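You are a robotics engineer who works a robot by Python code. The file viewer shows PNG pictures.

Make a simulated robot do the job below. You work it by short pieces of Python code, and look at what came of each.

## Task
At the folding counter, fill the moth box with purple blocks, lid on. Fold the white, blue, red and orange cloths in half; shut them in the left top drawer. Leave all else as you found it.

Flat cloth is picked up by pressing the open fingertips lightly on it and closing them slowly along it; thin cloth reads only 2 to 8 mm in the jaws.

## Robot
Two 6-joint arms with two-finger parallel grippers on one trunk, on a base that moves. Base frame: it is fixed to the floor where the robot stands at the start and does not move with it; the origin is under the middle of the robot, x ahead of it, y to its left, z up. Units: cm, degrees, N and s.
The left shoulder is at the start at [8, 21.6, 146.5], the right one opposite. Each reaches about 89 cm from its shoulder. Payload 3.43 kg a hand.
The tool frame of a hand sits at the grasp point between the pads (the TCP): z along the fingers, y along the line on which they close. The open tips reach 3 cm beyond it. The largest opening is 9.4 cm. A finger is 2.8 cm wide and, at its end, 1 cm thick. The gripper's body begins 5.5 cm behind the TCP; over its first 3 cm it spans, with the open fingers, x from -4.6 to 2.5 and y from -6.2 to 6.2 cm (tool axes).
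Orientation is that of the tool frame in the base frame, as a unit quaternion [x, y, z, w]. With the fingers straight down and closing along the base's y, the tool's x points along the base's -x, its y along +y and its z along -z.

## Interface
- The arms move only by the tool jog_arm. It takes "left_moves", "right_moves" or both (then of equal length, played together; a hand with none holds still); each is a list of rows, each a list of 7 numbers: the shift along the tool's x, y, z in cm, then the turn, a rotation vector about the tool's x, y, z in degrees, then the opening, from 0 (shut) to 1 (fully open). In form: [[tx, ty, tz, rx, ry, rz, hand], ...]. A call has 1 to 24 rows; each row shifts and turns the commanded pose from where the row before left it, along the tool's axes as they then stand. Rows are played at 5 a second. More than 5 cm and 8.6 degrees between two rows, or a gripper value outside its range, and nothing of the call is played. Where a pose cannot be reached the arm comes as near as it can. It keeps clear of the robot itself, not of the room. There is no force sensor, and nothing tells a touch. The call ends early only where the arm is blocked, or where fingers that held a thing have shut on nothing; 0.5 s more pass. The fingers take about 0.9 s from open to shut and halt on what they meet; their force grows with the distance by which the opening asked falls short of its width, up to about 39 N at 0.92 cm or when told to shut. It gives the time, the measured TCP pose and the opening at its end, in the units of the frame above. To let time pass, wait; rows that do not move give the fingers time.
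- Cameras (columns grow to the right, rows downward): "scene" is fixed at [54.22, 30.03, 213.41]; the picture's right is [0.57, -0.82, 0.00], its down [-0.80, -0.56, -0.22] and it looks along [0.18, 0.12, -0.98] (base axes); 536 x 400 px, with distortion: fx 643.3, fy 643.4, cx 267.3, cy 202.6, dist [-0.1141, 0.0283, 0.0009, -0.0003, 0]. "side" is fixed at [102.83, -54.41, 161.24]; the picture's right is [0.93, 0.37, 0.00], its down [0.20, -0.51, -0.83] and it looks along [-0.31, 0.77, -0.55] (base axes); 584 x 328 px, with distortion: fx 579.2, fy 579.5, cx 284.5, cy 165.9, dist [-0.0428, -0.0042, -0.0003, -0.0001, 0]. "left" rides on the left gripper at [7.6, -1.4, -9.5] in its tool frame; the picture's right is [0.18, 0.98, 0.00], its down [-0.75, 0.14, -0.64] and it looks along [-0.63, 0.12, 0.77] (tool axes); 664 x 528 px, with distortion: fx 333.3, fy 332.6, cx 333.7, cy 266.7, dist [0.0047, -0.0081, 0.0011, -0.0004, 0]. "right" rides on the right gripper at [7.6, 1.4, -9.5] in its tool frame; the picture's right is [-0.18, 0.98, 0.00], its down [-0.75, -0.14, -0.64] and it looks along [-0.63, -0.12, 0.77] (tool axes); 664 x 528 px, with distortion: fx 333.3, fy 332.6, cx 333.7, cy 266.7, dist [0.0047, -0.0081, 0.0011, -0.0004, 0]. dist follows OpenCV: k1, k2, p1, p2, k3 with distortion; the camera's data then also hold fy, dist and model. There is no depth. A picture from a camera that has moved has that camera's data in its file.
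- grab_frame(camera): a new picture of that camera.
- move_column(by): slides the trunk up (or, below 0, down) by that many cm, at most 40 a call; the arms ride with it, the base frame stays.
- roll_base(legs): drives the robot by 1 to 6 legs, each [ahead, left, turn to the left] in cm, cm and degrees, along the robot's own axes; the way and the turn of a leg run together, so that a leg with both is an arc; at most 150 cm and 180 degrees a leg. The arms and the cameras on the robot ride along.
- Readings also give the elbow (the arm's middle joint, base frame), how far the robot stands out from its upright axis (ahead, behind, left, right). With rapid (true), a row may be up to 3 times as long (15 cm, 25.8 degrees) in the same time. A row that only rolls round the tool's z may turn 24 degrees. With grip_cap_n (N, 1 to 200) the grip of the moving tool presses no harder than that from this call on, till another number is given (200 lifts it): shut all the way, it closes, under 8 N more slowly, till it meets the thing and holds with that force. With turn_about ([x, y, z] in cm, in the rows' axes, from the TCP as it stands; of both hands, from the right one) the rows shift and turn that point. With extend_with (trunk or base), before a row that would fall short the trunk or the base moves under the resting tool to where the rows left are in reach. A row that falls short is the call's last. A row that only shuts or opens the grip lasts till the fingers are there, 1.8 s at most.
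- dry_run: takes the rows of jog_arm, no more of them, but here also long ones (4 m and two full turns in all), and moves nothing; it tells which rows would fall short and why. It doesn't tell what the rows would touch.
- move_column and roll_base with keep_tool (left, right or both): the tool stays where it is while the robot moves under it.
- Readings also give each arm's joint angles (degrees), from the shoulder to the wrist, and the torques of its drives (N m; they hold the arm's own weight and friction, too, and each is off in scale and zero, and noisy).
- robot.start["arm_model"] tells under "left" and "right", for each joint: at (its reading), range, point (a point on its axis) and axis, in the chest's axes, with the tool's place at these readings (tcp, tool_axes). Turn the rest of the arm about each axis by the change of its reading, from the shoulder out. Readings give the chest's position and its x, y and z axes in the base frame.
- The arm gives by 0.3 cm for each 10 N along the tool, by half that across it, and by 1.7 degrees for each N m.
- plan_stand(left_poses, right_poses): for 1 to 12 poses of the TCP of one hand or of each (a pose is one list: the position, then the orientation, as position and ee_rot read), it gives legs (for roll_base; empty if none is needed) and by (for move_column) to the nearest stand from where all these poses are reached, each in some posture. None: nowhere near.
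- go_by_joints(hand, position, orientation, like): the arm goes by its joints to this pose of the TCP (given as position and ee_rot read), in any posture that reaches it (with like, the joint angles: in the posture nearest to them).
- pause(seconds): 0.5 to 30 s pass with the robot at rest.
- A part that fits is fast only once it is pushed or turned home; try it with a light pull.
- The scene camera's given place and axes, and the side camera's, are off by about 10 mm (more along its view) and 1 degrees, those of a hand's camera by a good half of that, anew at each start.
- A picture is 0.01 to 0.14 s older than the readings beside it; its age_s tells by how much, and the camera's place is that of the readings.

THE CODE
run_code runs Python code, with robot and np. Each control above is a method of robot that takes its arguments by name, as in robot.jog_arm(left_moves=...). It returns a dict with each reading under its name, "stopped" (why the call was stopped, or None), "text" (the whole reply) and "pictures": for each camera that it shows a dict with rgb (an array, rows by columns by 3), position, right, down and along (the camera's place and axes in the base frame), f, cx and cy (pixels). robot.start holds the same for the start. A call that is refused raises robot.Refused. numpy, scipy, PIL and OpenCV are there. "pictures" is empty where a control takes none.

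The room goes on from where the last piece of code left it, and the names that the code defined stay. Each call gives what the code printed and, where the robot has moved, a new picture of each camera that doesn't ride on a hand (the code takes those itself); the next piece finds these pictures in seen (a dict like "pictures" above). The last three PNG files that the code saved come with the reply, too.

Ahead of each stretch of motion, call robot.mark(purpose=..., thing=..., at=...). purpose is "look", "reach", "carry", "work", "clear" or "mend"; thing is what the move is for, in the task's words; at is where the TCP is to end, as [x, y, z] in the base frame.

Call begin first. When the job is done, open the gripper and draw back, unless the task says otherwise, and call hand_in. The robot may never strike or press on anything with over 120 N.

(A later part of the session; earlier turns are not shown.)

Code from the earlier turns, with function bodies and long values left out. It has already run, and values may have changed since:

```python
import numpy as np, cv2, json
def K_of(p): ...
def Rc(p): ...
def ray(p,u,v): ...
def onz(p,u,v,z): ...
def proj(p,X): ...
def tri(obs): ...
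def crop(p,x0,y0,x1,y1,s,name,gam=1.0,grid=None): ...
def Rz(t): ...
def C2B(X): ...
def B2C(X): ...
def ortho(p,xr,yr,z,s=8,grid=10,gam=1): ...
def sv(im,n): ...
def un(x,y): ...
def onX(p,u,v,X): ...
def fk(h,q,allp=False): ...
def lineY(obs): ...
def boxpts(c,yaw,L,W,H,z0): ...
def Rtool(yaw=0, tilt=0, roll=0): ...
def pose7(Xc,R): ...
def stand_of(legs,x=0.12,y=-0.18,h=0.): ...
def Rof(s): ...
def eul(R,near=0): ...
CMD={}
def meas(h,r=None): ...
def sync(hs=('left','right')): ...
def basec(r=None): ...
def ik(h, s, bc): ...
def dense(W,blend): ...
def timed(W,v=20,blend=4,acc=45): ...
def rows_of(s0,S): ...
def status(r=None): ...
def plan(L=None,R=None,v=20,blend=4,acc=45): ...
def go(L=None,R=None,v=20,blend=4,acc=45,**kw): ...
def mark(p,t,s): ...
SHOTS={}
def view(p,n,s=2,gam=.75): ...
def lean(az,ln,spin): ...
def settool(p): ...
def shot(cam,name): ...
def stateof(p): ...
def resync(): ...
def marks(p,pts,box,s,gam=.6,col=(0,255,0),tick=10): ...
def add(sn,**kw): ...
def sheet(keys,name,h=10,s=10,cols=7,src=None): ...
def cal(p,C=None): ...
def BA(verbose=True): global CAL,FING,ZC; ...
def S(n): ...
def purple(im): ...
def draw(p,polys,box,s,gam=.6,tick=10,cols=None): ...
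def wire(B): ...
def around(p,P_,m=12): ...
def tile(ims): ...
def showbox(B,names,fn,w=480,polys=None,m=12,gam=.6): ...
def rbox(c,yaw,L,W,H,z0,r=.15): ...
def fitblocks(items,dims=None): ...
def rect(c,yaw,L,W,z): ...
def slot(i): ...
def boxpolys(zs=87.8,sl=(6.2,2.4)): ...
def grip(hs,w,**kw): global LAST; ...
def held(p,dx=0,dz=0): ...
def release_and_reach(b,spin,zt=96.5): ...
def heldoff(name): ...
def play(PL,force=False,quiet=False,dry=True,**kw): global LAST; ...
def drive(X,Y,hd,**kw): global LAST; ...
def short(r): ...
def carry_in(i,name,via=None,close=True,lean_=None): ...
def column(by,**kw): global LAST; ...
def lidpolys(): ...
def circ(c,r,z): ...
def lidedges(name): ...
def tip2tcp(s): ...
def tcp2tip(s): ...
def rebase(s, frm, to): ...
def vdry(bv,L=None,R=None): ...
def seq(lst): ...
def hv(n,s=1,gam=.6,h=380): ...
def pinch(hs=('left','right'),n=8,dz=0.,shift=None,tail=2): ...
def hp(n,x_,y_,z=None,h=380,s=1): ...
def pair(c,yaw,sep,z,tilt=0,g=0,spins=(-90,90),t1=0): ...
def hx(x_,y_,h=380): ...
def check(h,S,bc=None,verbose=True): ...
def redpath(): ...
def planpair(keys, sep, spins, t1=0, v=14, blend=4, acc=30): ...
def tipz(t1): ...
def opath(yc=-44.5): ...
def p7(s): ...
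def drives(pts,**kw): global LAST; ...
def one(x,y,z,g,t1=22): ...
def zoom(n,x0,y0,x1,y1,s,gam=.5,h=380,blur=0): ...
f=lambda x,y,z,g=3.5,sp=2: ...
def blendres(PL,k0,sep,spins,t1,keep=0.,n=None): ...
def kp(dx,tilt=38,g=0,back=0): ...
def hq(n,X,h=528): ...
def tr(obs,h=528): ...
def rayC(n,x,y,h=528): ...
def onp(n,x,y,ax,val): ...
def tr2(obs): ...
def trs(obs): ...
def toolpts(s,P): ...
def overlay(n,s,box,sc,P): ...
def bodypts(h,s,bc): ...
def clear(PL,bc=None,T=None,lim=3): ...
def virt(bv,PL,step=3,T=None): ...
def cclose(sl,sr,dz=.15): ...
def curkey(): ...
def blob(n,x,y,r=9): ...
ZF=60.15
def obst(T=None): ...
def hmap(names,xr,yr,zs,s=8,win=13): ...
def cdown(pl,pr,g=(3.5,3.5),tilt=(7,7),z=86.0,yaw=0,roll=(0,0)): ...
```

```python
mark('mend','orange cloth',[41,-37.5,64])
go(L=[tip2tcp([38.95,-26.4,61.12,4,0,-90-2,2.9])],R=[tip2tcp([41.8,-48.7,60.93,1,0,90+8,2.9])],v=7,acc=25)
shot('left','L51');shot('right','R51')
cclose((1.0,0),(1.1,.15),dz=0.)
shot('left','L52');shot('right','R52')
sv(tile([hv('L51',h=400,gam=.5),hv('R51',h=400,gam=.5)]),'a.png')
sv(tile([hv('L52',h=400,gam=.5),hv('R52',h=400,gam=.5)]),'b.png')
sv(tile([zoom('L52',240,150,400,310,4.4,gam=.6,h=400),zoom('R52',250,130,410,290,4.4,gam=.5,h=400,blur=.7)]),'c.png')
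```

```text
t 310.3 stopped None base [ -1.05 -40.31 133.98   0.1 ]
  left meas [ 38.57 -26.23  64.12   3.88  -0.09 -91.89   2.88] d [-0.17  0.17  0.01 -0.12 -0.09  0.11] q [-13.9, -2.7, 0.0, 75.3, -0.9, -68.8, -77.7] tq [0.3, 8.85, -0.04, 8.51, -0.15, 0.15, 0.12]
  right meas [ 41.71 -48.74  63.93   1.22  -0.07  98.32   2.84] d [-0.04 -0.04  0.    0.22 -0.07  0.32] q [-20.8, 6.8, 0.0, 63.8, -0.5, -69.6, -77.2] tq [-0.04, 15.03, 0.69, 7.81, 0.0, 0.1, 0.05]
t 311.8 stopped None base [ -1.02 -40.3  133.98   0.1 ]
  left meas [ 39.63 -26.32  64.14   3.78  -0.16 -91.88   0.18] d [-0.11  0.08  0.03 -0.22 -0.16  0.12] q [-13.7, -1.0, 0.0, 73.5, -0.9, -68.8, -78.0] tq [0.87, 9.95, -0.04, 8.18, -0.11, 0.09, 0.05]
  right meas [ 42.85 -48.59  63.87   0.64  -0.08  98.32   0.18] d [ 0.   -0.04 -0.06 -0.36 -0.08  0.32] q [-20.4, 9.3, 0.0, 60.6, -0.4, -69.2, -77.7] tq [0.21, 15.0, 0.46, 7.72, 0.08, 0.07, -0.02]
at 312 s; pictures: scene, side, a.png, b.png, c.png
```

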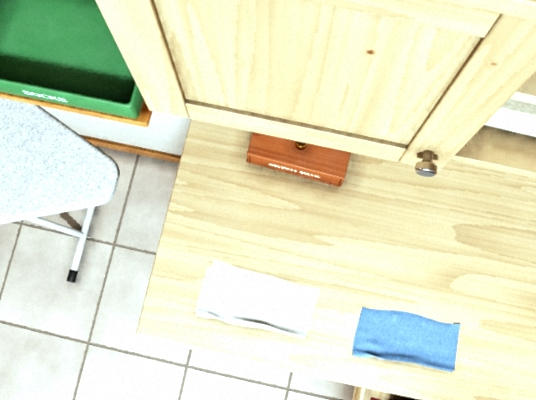

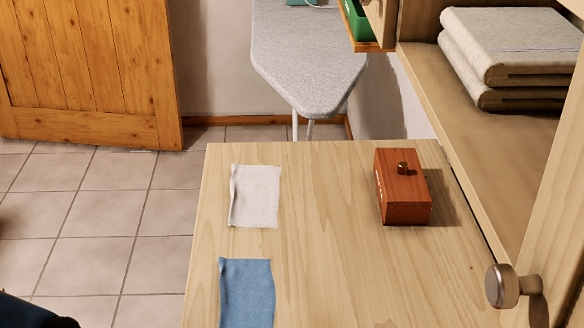

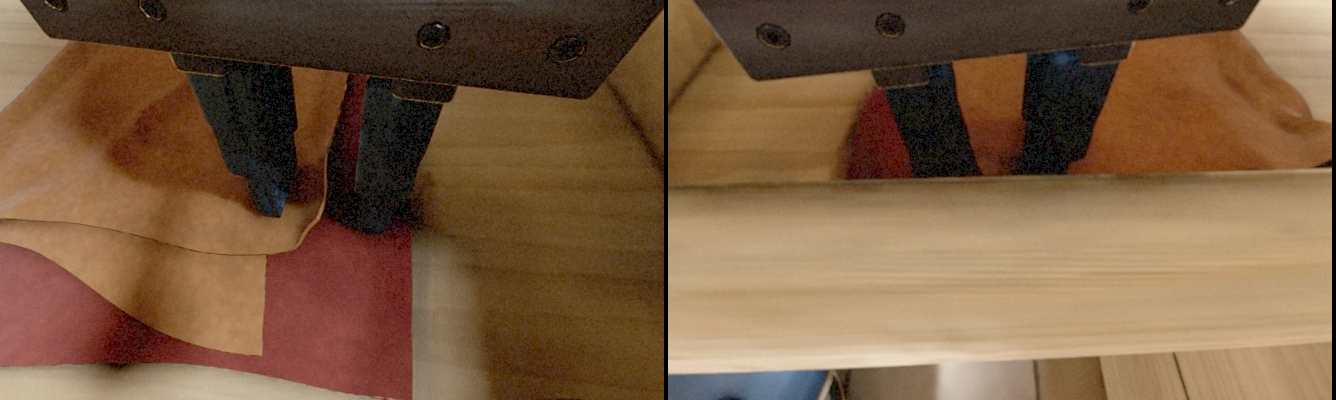

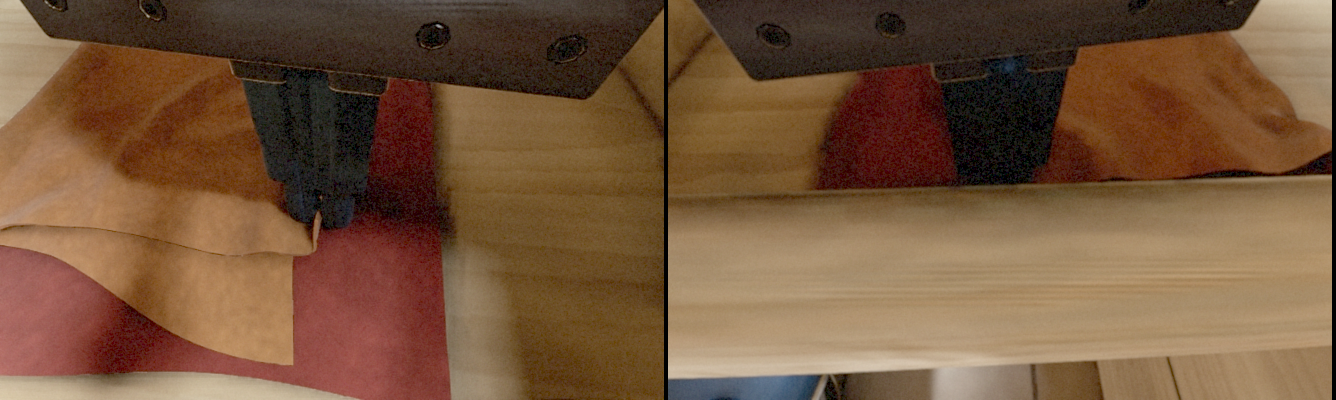

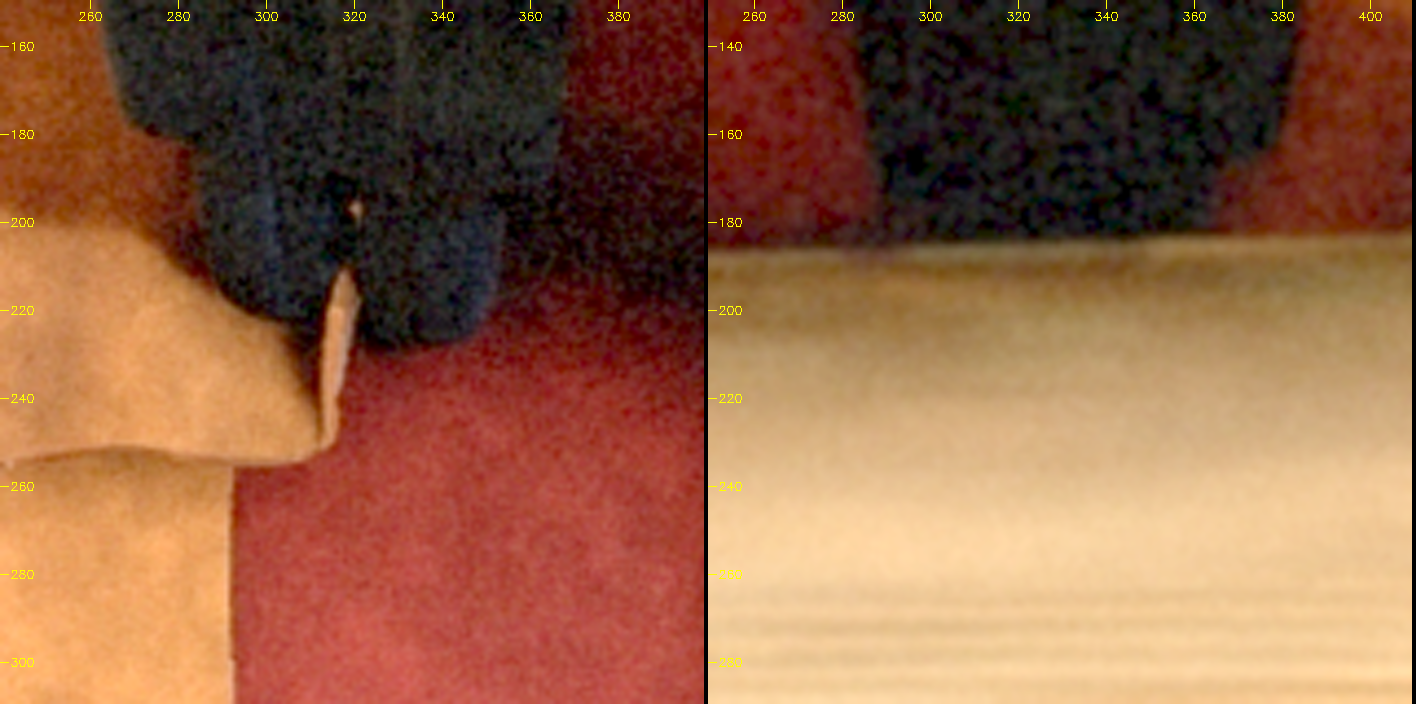

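```python
W=[([41.0,-26.0,68,12,0,-90,0],[43.6,-48.3,68,10,0,96,0]),([50.8,-23.8,75.8,26,0,-90,0],[51.6,-46.2,76.6,26,0,91,0])]
PL=plan(L=[tip2tcp(w[0]) for w in W],R=[tip2tcp(w[1]) for w in W],v=12,blend=5);clear(PL)
mark('mend','orange cloth',[40.5,-34.6,65])
play(PL)
shot('left','L53');shot('right','R53')
sv(tile([hv('L53',h=528,gam=.5),hv('R53',h=528,gam=.5)]),'a.png')
sv(tile([ortho(S('L53'),(30,64),(-38,-14),ZF+.7,s=22,grid=5,gam=.5),ortho(S('R53'),(30,64),(-56,-32),ZF+.7,s=22,grid=5,gam=.5)]),'b.png')
```

```text
left {'panel': (2.9, 0), 'wallL': (2.5, 0), 'floor': (1.6, 0)}
  right {'wallR': (2.4, 0), 'floor': (1.5, 0)}
t 314.3 stopped None base [ -1.03 -40.31 133.98   0.1 ]
  left meas [ 49.41 -23.6   78.57  25.97  -0.16 -89.88   0.18] d [-0.08  0.2   0.07 -0.03 -0.16  0.12] q [-8.3, -2.9, 0.0, 98.5, -3.6, -69.8, -81.3] tq [0.53, 10.87, -0.03, 9.57, -0.24, 0.83, 0.1]
  right meas [ 50.32 -46.2   79.21  25.98   0.25  91.2    0.18] d [ 0.03 -0.   -0.09 -0.02  0.25  0.2 ] q [-24.3, 3.2, 0.0, 92.8, -10.7, -72.3, -65.7] tq [0.05, 14.3, 0.11, 9.73, -0.19, 0.47, 0.03]
at 315 s; pictures: scene, side, a.png, b.png
```

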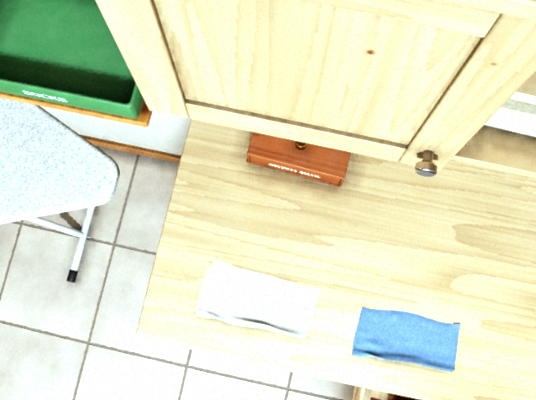

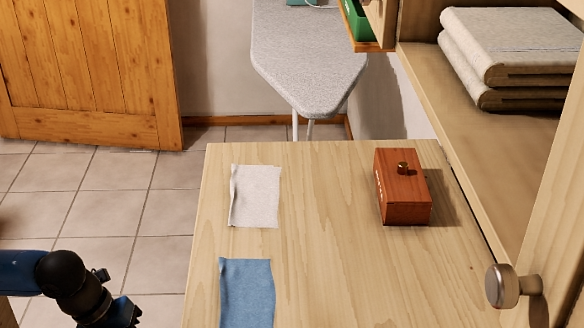

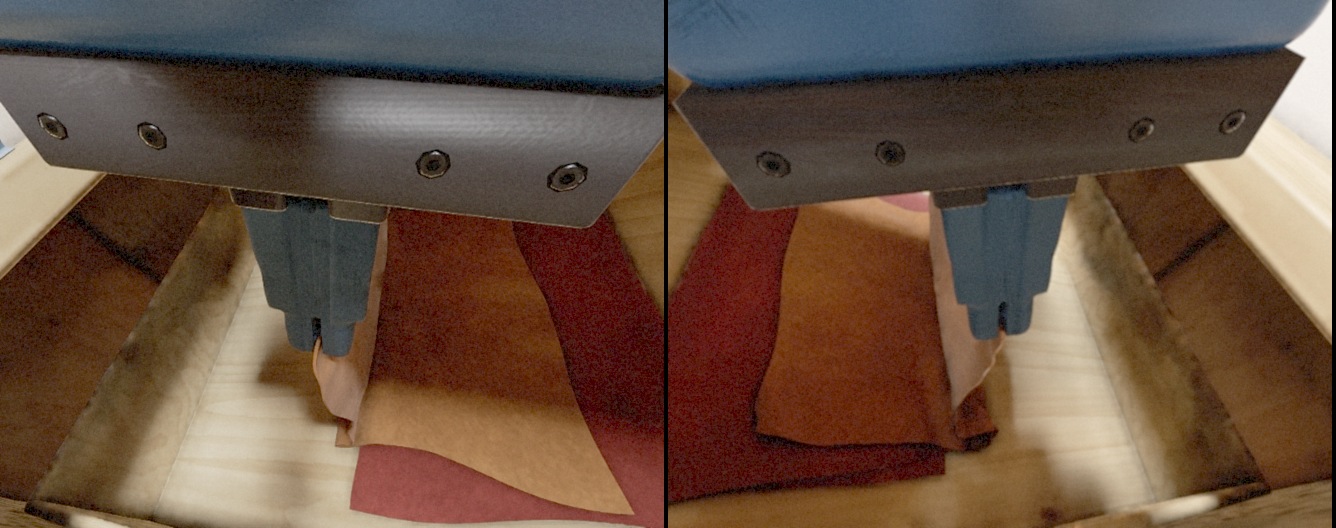

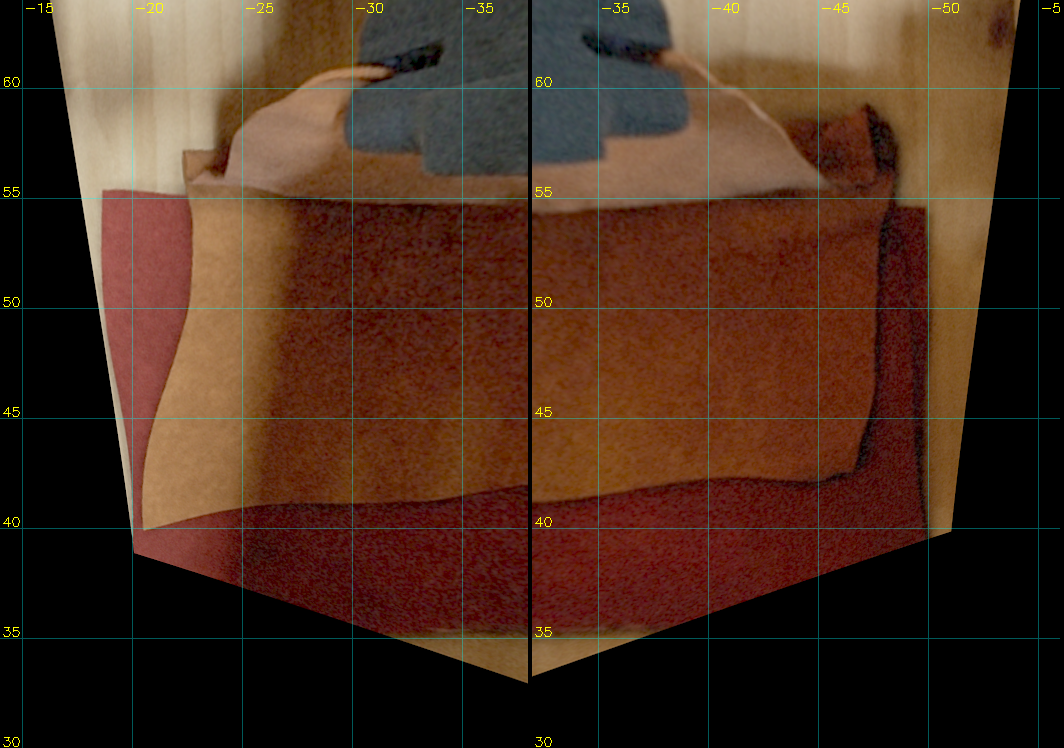

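```python
ims=[]
for i in range(6): ims.append(shot('right','tmp')['rgb'].astype(float))
SHOTS['R53a']=dict(SHOTS['tmp']);SHOTS['R53a']['rgb']=np.mean(ims,0).astype(np.uint8)
sv(zoom('R53a',50,340,350,500,5,gam=.6,h=528),'a.png')
print(np.std(ims,0).mean())
print(onp('R53',88,431,2,60.9),onp('L53',634,514,2,60.7))
```

```text
3.111833835542647
[ 42.6  -46.59  60.9 ] [ 39.87 -20.55  60.7 ]
at 315 s; pictures: a.png
```

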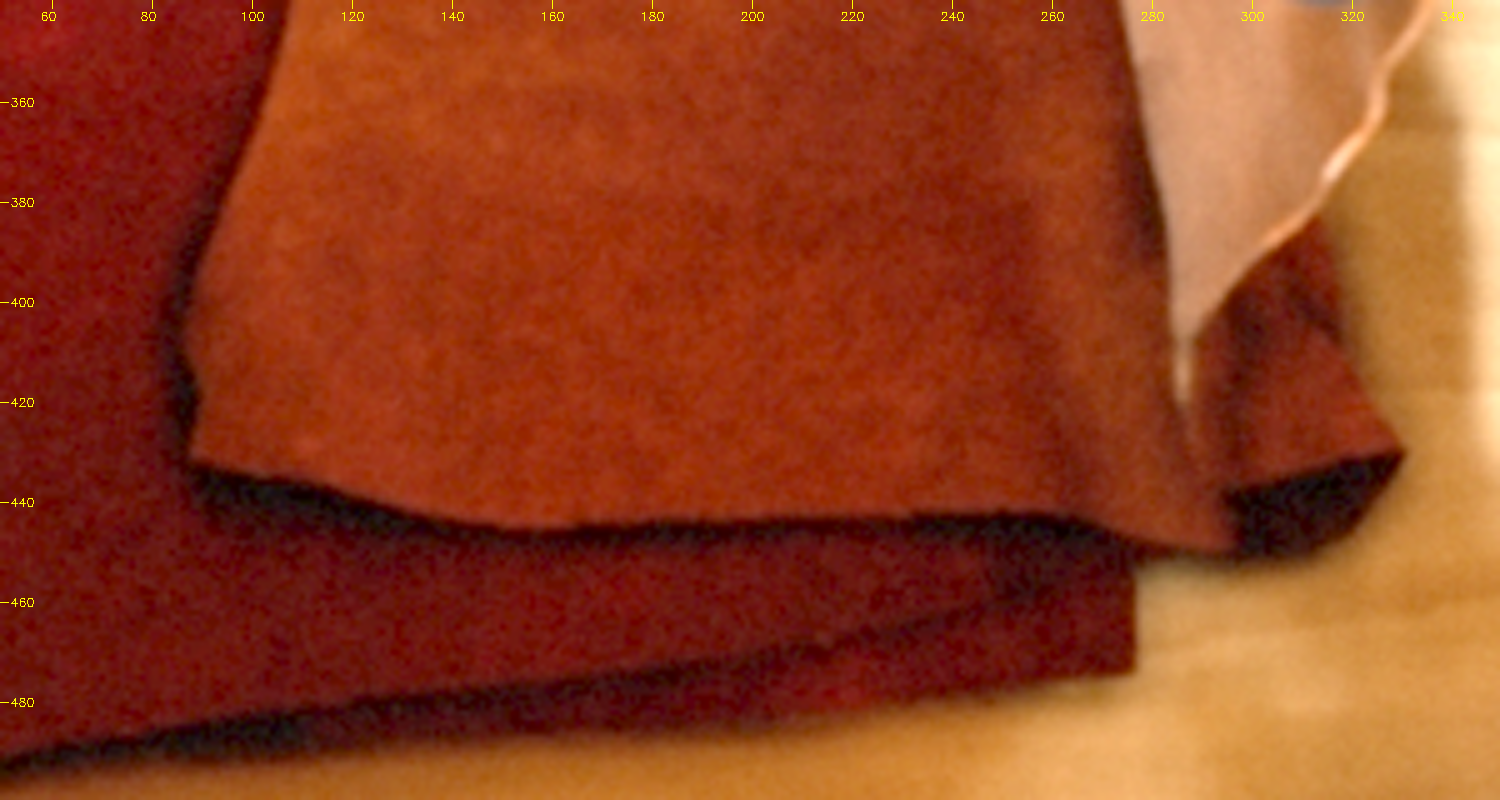

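```python
W=[([44.5,-23.2,71,28,0,-88,0],[45.8,-45.5,71,28,0,93,0]),([41.4,-23.2,64.5,28,0,-87,0],[42.6,-45.5,64.5,28,0,93,0]),([41.2,-23.2,62.1,27,0,-87,0],[42.4,-45.5,62.1,27,0,93,0])]
PL=plan(L=[tip2tcp(w[0]) for w in W],R=[tip2tcp(w[1]) for w in W],v=[11,10,6],blend=4);clear(PL)
play(PL)
shot('left','L54');shot('right','R54')
sv(tile([hv('L54',h=528,gam=.5),hv('R54',h=528,gam=.5)]),'a.png')
sv(tile([ortho(S('L54'),(30,64),(-38,-14),ZF+.8,s=22,grid=5,gam=.5),ortho(S('R54'),(30,64),(-56,-32),ZF+.8,s=22,grid=5,gam=.5)]),'b.png')
```

```text
left {'panel': (-1.2, 10), 'wallL': (0.1, 10), 'floor': (1.5, 10)}
  right {'panel': (-0.6, 10), 'wallR': (0.5, 10), 'floor': (1.5, 10)}
STOPPED stopped in row 11 (left hand): the arm was blocked; the commanded pose is now the measured one
t 317.9 stopped stopped in row 11 (left hand): the arm was blocked; the commanded pose is now the measured one base [ -1.11 -40.33 134.03   0.09]
  left meas [ 40.91 -23.18  68.19  28.77   0.12 -87.26   0.18] d [ 1.07  0.02  3.42  1.77  0.12 -0.26] q [-10.6, -13.9, 0.0, 88.9, -7.1, -47.0, -73.1] tq [0.63, 6.3, -0.01, 8.52, -0.24, 1.0, 0.11]
  right meas [ 41.08 -45.62  66.31  27.24   0.13  93.09   0.18] d [ 0.04 -0.12  1.54  0.24  0.13  0.09] q [-33.2, -5.2, 0.0, 77.7, -18.8, -50.8, -50.6] tq [-0.59, 10.45, -0.2, 8.45, -0.25, 0.41, 0.07]
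clock: 317.9
left_position: [46.68, -5.68, 68.19]
left_ee_rot: [0.518, 0.819, 0.204, 0.142]
left_grip_width: 0.18
left_joint angles: [-10.6, -13.9, 0.0, 88.9, -7.1, -47.0, -73.1]
left_joint torques: [0.63, 6.3, -0.01, 8.52, -0.24, 1.0, 0.11]
left_elbow: [8.6, -15.7, 98.0]
right_position: [55.46, -26.33, 66.31]
right_ee_rot: [0.823, -0.517, 0.135, -0.193]
right_grip_width: 0.18
right_joint angles: [-33.2, -5.2, 0.0, 77.7, -18.8, -50.8, -50.6]
right_joint torques: [-0.59, 10.45, -0.2, 8.45, -0.25, 0.41, 0.07]
right_elbow: [30.5, -54.1, 97.6]
left joints allow a turn about the tool's z of: [100.0, -240.0]
right joints allow a turn about the tool's z of: [220.0, -120.0]
trunk travel left (down, up): [-67.2, 16.8]
robot x, y, heading: [14.66, -37.66, 22.5]
stands out: [45.0, 36.0, 38.0, 34.0]
chest position: [14.47, -37.66, 134.03]
chest axes: [[0.9226, 0.3858, 0.0005], [-0.3858, 0.9226, 0.0001], [-0.0004, -0.0003, 1.0]]
stopped in row 11 (left hand): the arm was blocked; the commanded pose is now the measured one
Traceback (most recent call last):
  File "code127", line 3, in <module>
    play(PL)
    ~~~~^^^^
  File "code26", line 32, in play
    if r['stopped'] or short(r): print('STOPPED',r['stopped']);status();print(r['text']);raise RuntimeError('stopped')
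                                                                                         ^^^^^^^^^^^^^^^^^^^^^^^^^^^^^
RuntimeError: stopped
at 318 s; pictures: scene, side
```

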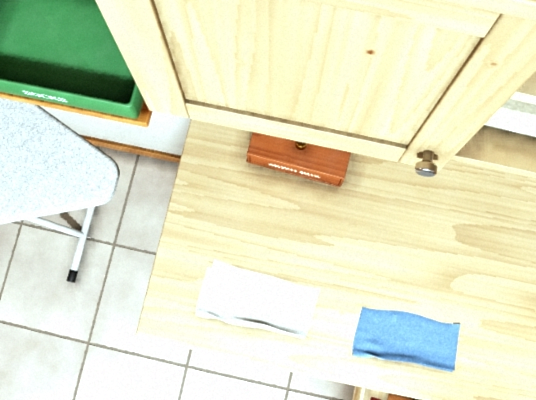

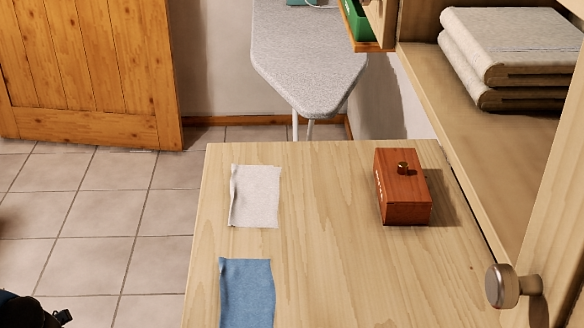

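```python
sync();resync()
_clear=clear
def clear(PL,bc=None,T=None,lim=3,need=.5):
    bc=basec() if bc is None else np.array(bc,float);o=np.array([58.3,-34.7,0]);Ry=Rz(np.radians(.6));worst=9
    for h,S_ in PL.items():
        best={}
        for i,s in enumerate(S_):
            W,r=bodypts(h,s,bc);W=(W-o)@Ry+o
            for n,(lo,hi) in obst(T).items():
                q=np.maximum(np.array(lo)-W,W-np.array(hi));d=np.linalg.norm(np.maximum(q,0),axis=1)+np.minimum(q.max(1),0)-r
                if n not in best or d.min()<best[n][0]: best[n]=(round(float(d.min()),1),i)
        print(' ',h,{n:v for n,v in best.items() if v[0]<lim});worst=min(worst,min(v[0] for v in best.values()))
    if worst<need: raise RuntimeError('too close')
shot('left','L54');shot('right','R54');shot('side','sd54')
sv(tile([hv('L54',h=528,gam=.5),hv('R54',h=528,gam=.5)]),'a.png')
sv(tile([ortho(S('L54'),(22,64),(-38,-14),ZF+.5,s=20,grid=5,gam=.5),ortho(S('R54'),(22,64),(-56,-32),ZF+.5,s=20,grid=5,gam=.5)]),'b.png')
sv(marks(S('sd54'),[],(0,260,120,328),8,.6,tick=10),'c.png')
print(tcp2tip(CMD['left']),tcp2tip(CMD['right']))
_clear({h:[CMD[h]] for h in CMD})
```

```text
[ 42.38 -23.28  65.6   28.71   0.19 -87.21   0.  ] [ 42.46 -45.57  63.65  27.32   0.06  93.04   0.  ]
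  left {'panel': (1.2, 0)}
  right {'panel': (0.3, 0), 'wallR': (2.0, 0)}
at 318 s; pictures: a.png, b.png, c.png
```

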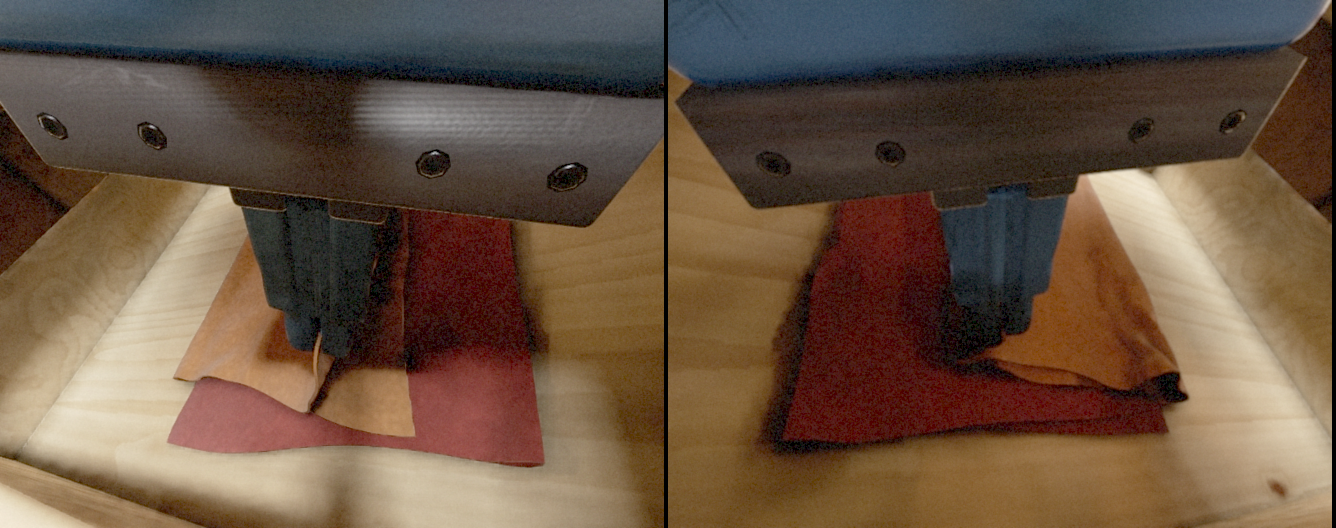

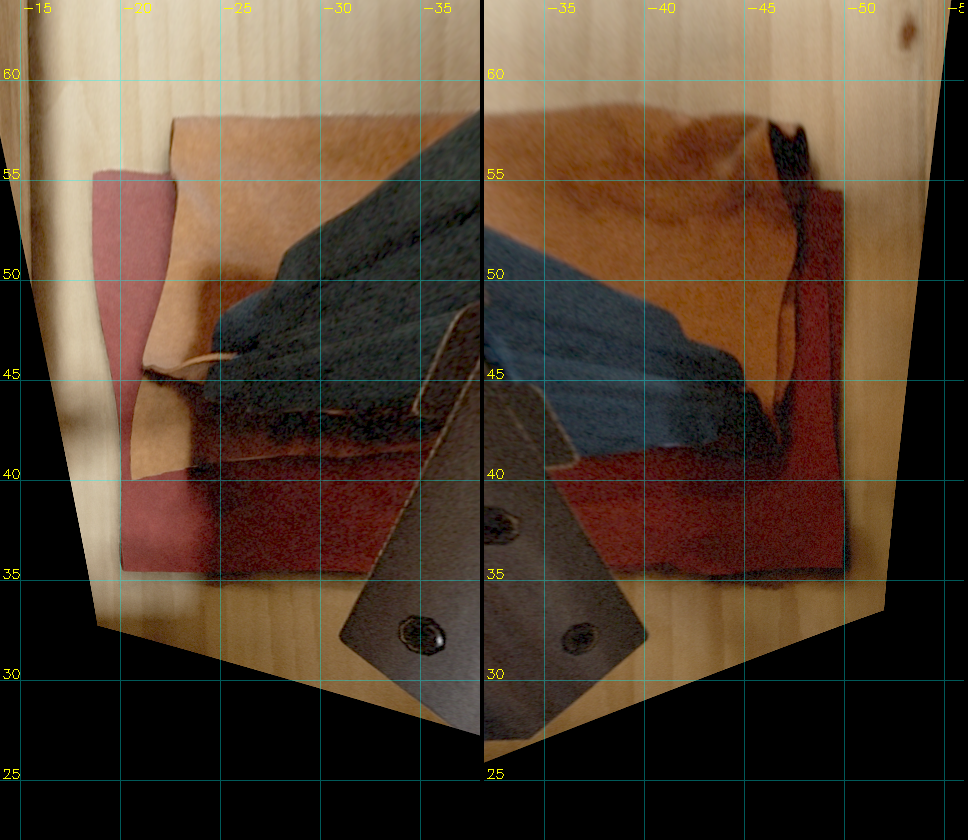

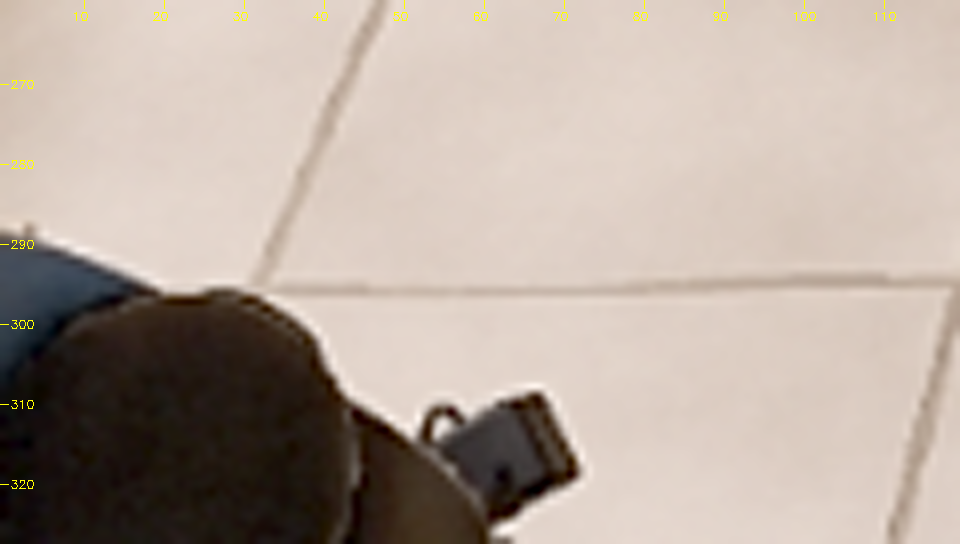

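```python
W=[([41.0,-23.2,62.3,16,0,-87,0],[42.1,-45.5,62.3,16,0,93,0])]
PL=plan(L=[tip2tcp(w[0]) for w in W],R=[tip2tcp(w[1]) for w in W],v=8,blend=4,acc=25);clear(PL,lim=4,need=.3)
clear({h:PL[h][-1:] for h in PL},lim=5,need=1.2)
mark('mend','orange cloth',[40.7,-34.4,65.2])
play(PL)
mark('clear','orange cloth',[40,-34.4,74])
grip(('left','right'),3.0)
W=[([40.2,-23.2,65,14,0,-87,3.0],[41.3,-45.5,65,14,0,93,3.0]),([43,-24.5,76,12,0,-90,3.5],[43,-43,76,12,0,90,3.5])]
PL=plan(L=[tip2tcp(w[0]) for w in W],R=[tip2tcp(w[1]) for w in W],v=[10,18],blend=2);clear(PL,need=1.2)
play(PL)
shot('left','L55');shot('right','R55')
sv(tile([hv('L55',h=528,gam=.5),hv('R55',h=528,gam=.5)]),'a.png')
sv(tile([ortho(S('L55'),(30,64),(-38,-14),ZF+.8,s=22,grid=5,gam=.5),ortho(S('R55'),(30,64),(-56,-32),ZF+.8,s=22,grid=5,gam=.5)]),'b.png')
```

```text
left {'panel': (1.2, 1), 'wallL': (1.8, 5), 'floor': (1.9, 5)}
  right {'panel': (0.4, 0), 'wallR': (2.0, 0), 'floor': (1.9, 5)}
  left {'panel': (1.3, 0), 'wallL': (1.8, 0), 'floor': (1.9, 0)}
  right {'panel': (2.2, 0), 'wallR': (2.0, 0), 'floor': (1.9, 0)}
t 320.1 stopped None base [ -1.04 -40.31 134.04   0.1 ]
  left meas [ 40.18 -23.07  65.17  15.78   0.16 -87.05   0.14] d [ 0.01  0.13 -0.01 -0.22  0.16 -0.05] q [-9.1, -7.9, 0.0, 81.0, -3.1, -57.6, -76.7] tq [0.8, 7.22, -0.04, 8.43, -0.13, 0.5, 0.08]
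  right meas [ 41.38 -45.64  65.18  16.31  -0.15  93.19   0.18] d [ 0.11 -0.14 -0.    0.31 -0.15  0.19] q [-29.5, 0.0, 0.0, 72.8, -9.5, -58.8, -59.6] tq [0.2, 11.0, -0.34, 8.68, -0.09, 0.26, 0.04]
grip [2.95, 2.99] t 320.9 None
  left {'panel': (1.8, 0), 'wallL': (2.5, 0), 'floor': (2.2, 0)}
  right {'panel': (2.6, 0), 'wallR': (2.8, 0), 'floor': (2.2, 0)}
t 322.8 stopped None base [ -1.04 -40.31 134.04   0.1 ]
  left meas [ 42.41 -24.4   78.88  11.85   0.06 -89.79   3.35] d [ 0.03  0.1  -0.05 -0.15  0.06  0.21] q [-10.4, -6.1, 0.0, 105.1, -2.1, -87.3, -79.6] tq [0.82, 9.67, -0.04, 8.9, -0.09, 0.37, 0.04]
  right meas [ 42.41 -43.11  78.86  12.13  -0.15  90.39   3.38] d [ 0.03 -0.11 -0.07  0.13 -0.15  0.39] q [-31.1, 1.1, 0.0, 97.4, -6.4, -88.2, -59.6] tq [-0.18, 13.26, 0.62, 8.76, -0.11, 0.33, -0.06]
at 323 s; pictures: scene, side, a.png, b.png
```

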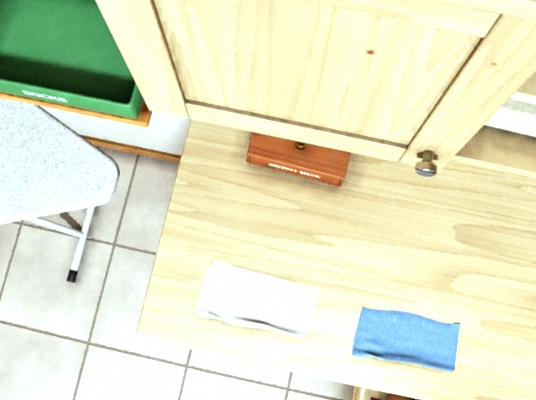

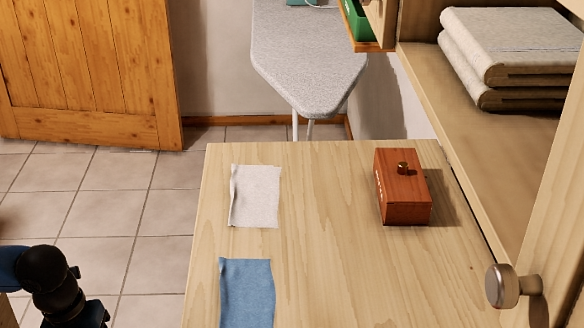

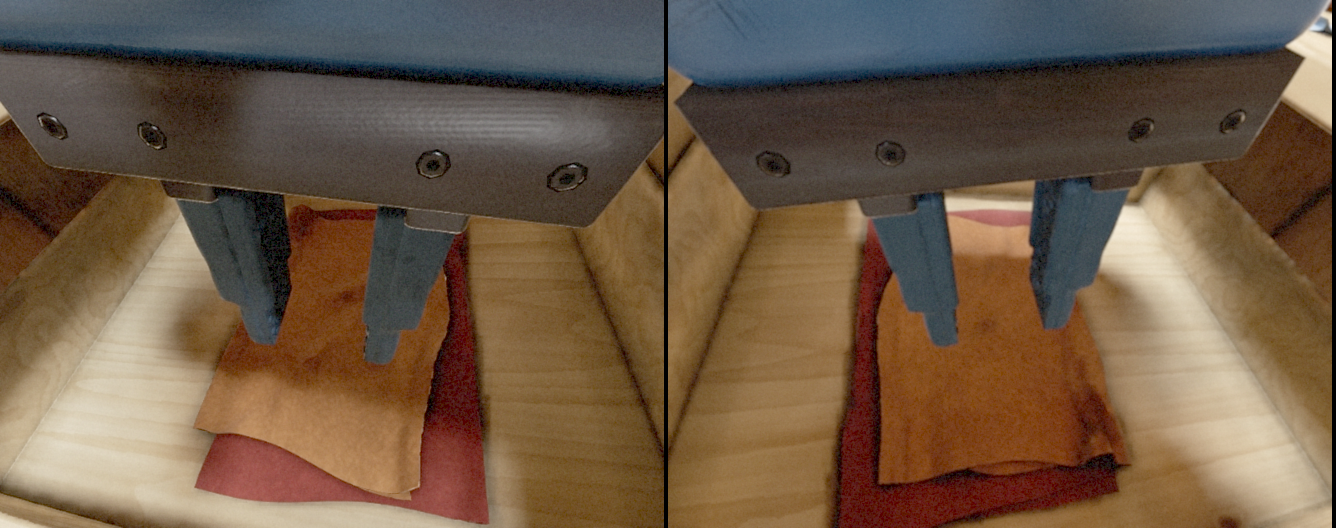

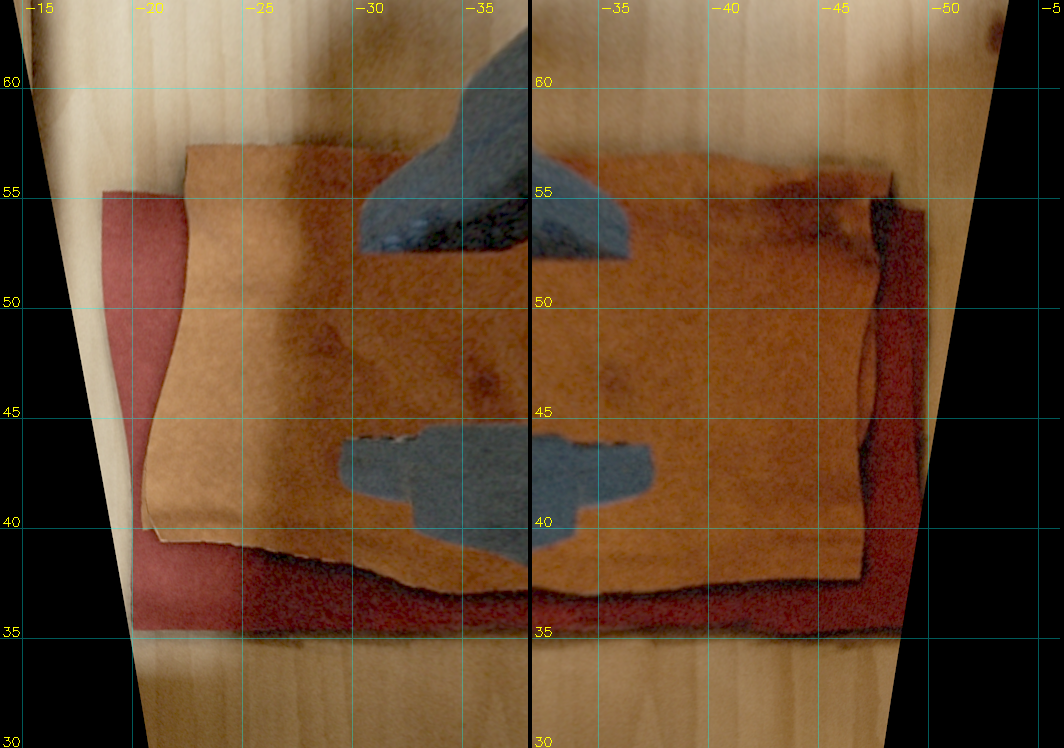

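```python
def avg(cam,name,n=6):
    ims=[shot(cam,'tmp')['rgb'].astype(float) for i in range(n)]
    SHOTS[name]=dict(SHOTS['tmp']);SHOTS[name]['rgb']=np.mean(ims,0).round().astype(np.uint8)
avg('left','L55');avg('right','R55')
sv(tile([zoom('R55',370,320,490,500,5,gam=.6,h=528),zoom('L55',260,190,380,300,6,gam=.6,h=528)]),'a.png')
sv(tile([zoom('L55',170,330,300,480,5,gam=.7,h=528),zoom('R54',400,290,540,440,5,gam=.6,h=528)]),'b.png')
print(B2C(S('L55')['position']),B2C(S('R55')['position']))
```

```text
[ 39.11 -17.86  87.58] [ 39.15 -50.42  87.86]
at 323 s; pictures: a.png, b.png
```

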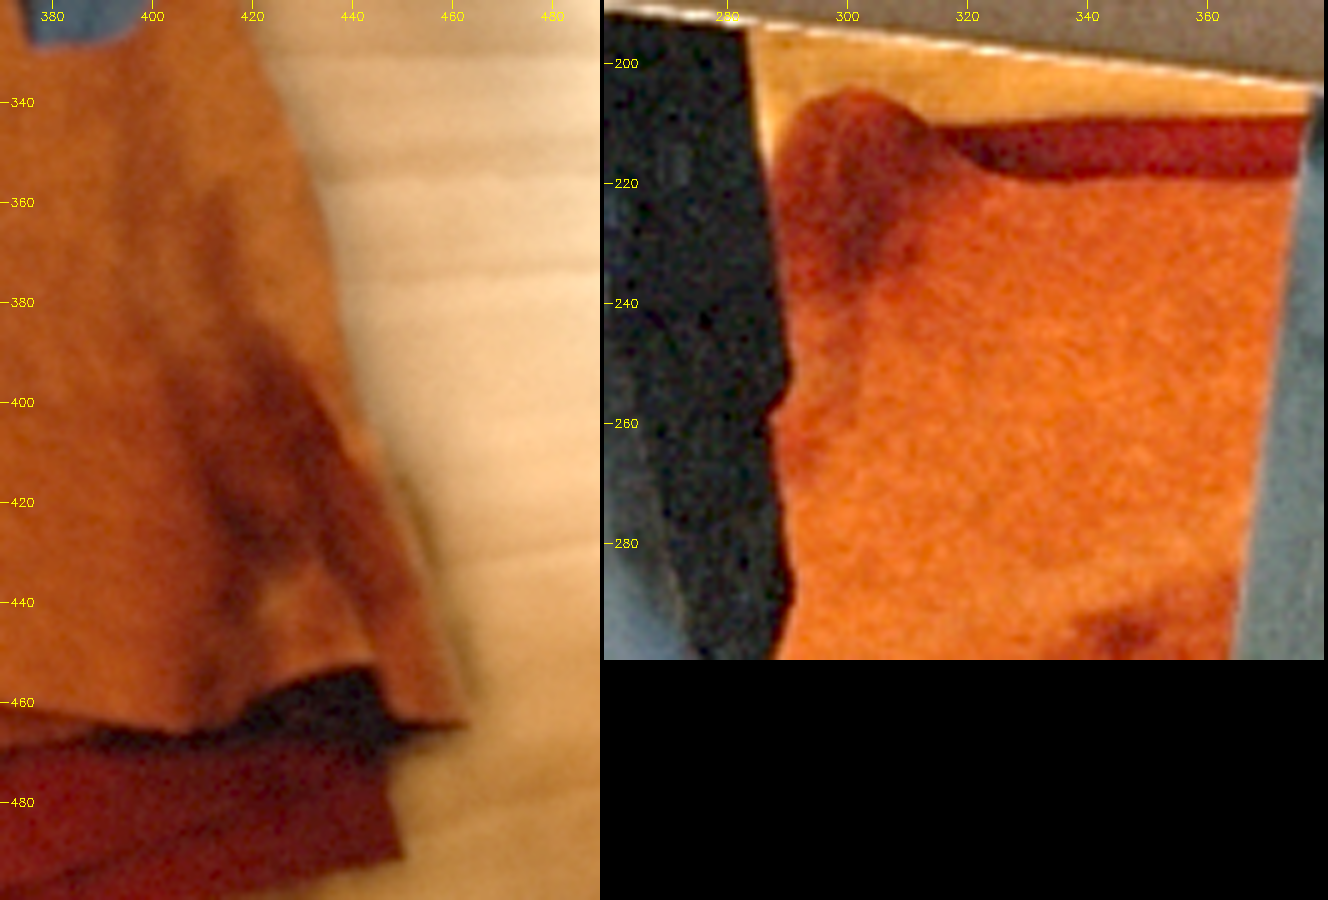

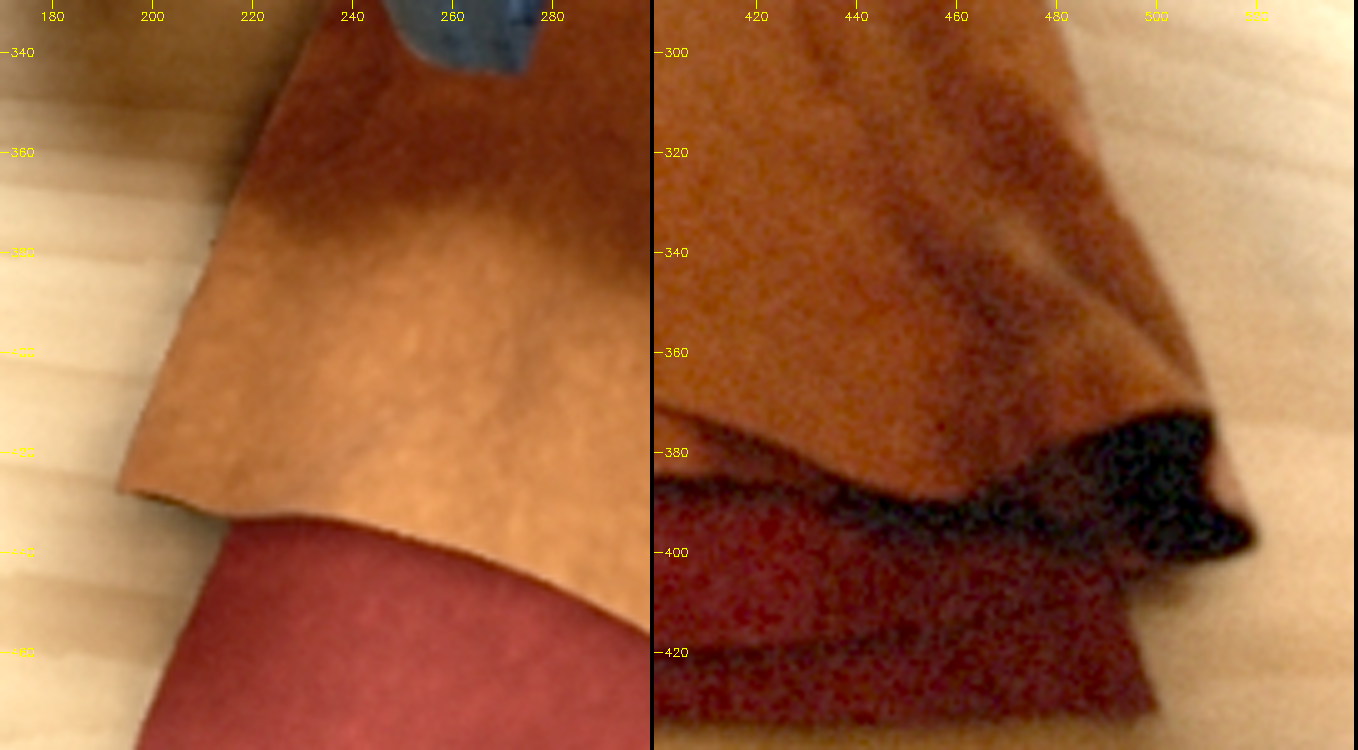

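```python
print('apex',tr2([('R55',443,453),('L55',300,205.5)]))
print('ramp foot',tr2([('R55',412,465),('L55',325,219)]))
print('crease end',onp('R55',463,464,2,60.6),'lip',onp('R55',448,464,2,60.7))
for x,y in ((437,432),(428,402),(416,385)): print(onp('R55',x,y,2,62.),onp('R55',x,y,2,61.5))
print('corner R',onp('R55',211,485,2,61.2),'corner L',onp('L55',419,487,2,62))
b=basec()
for dz in (-4,-5):
    bv=b+np.array([0,0,dz,0])
    Rw=[tip2tcp([53.6,-45.6,65,7,0,90,3.4]),tip2tcp([53.6,-45.6,61.1,7,0,90,3.4]),tip2tcp([55.5,-45.6,62.5,11,0,90,0]),tip2tcp([57.5,-45.6,61.6,14,0,90,0])]
    check('right',Rw,bv);_clear({'right':Rw,'left':[CMD['left']+np.array([0,0,dz,0,0,0,0])]},bv,lim=5)
```

```text
apex (array([ 53.67, -47.64,  63.06]), [0.06, 0.06])
ramp foot (array([ 51.55, -47.83,  60.81]), [0.46, 0.46])
crease end [ 56.43 -48.33  60.6 ] lip [ 55.09 -48.16  60.7 ]
[ 54.32 -46.08  62.  ] [ 54.61 -46.    61.5 ]
[ 54.43 -43.83  62.  ] [ 54.73 -43.7   61.5 ]
[ 53.87 -42.38  62.  ] [ 54.15 -42.22  61.5 ]
corner R [ 37.75 -47.02  61.2 ] corner L [ 39.38 -21.14  62.  ]
right n 4 min [-20.  20.   0.  43.  -6. -74. -69.  63.  97.] max [-20.  26.   0.  60.  -3. -56. -67.  66.  99.] ok []
  right {'counter': (1.6, 3), 'wallR': (1.4, 3), 'floor': (0.6, 1), 'carcR': (4.7, 3)}
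  left {}
right n 4 min [-20.  20.   0.  47.  -6. -76. -69.  62.  96.] max [-20.  25.   0.  63.  -3. -59. -68.  65.  98.] ok []
  right {'counter': (1.6, 3), 'wallR': (1.4, 3), 'floor': (0.6, 1), 'carcR': (4.7, 3)}
  left {}
at 323 s; pictures: none, as the robot has not moved
```

```python
mark('mend','orange cloth',[53.3,-46.5,64.5])
column(-4)
Rw=[tip2tcp([53.5,-46.4,66,7,0,90,3.5]),tip2tcp([53.6,-46.4,61.5,7,0,90,3.5])]
PL=plan(R=Rw,v=[15,6],blend=2.5,acc=35);clear(PL,need=.7);play(PL)
shot('left','L56');shot('right','R56')
def cclose1(h,sh,dz=0):
    s0=CMD[h];L_=[]
    for fg,fs in ((2/3,0),(1/3,1/3),(0,2/3),(0,1)):
        s=s0.copy();s[6]=s0[6]*fg;s[:2]+=np.array(sh)*fs;s[2]+=dz*fs;L_.append(s)
    return play({h:np.array(L_)},grip_cap_n=200)
cclose1('right',(.5,0))
shot('left','L57');shot('right','R57')
sv(tile([hv('R56',h=400,gam=.5),hv('R57',h=400,gam=.5)]),'a.png')
sv(tile([hv('L56',h=528,gam=.5),hv('L57',h=528,gam=.5)]),'b.png')
```

```text
t 323.9 stopped None base [ -1.07 -40.32 130.02   0.1 ]
  left meas [ 42.41 -24.39  74.9   12.07  -0.07 -89.78   3.35] d [0. 0. 0. 0. 0. 0.] q [-10.3, -6.1, 0.0, 105.2, -2.1, -87.3, -79.6] tq [0.57, 9.19, -0.07, 9.02, -0.13, 0.46, 0.1]
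  right meas [ 42.44 -43.1   74.89  12.23  -0.08  90.38   3.38] d [0. 0. 0. 0. 0. 0.] q [-31.0, 1.1, 0.0, 97.4, -6.4, -88.2, -59.6] tq [-0.32, 12.76, 0.59, 9.31, -0.09, 0.32, 0.12]
[]
  right {'counter': (2.7, 6), 'wallR': (2.0, 9), 'floor': (1.0, 9)}
t 326.3 stopped None base [ -1.03 -40.31 130.02   0.1 ]
  left meas [ 42.43 -24.39  74.85  11.91  -0.04 -89.78   3.35] d [-0.03  0.12 -0.07 -0.06 -0.06 -0.02] q [-10.3, -6.1, 0.0, 105.1, -2.1, -87.3, -79.6] tq [0.54, 9.46, -0.13, 9.17, -0.14, 0.35, 0.08]
  right meas [ 53.18 -46.52  64.37   6.99   0.25  89.85   3.38] d [-0.06 -0.12 -0.11 -0.01  0.25 -0.15] q [-19.2, 22.2, 0.0, 50.1, -2.4, -65.7, -69.7] tq [-0.29, 21.28, 0.44, 7.88, 0.02, 0.26, -0.03]
t 328.3 stopped None base [ -1.03 -40.31 130.02   0.1 ]
  left meas [ 42.43 -24.39  74.85  11.91  -0.04 -89.78   3.35] d [-0.03  0.12 -0.07 -0.06 -0.06 -0.02] q [-10.3, -6.1, 0.0, 105.1, -2.1, -87.3, -79.6] tq [0.78, 8.95, -0.23, 9.15, -0.13, 0.36, 0.06]
  right meas [ 53.75 -46.49  64.45   6.99   0.25  89.85   0.29] d [ 0.02 -0.09 -0.03 -0.01  0.25 -0.15] q [-19.0, 23.5, 0.0, 48.2, -2.4, -65.1, -69.9] tq [0.87, 21.29, 0.67, 8.16, 0.0, 0.06, 0.04]
at 328 s; pictures: scene, side, a.png, b.png
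```

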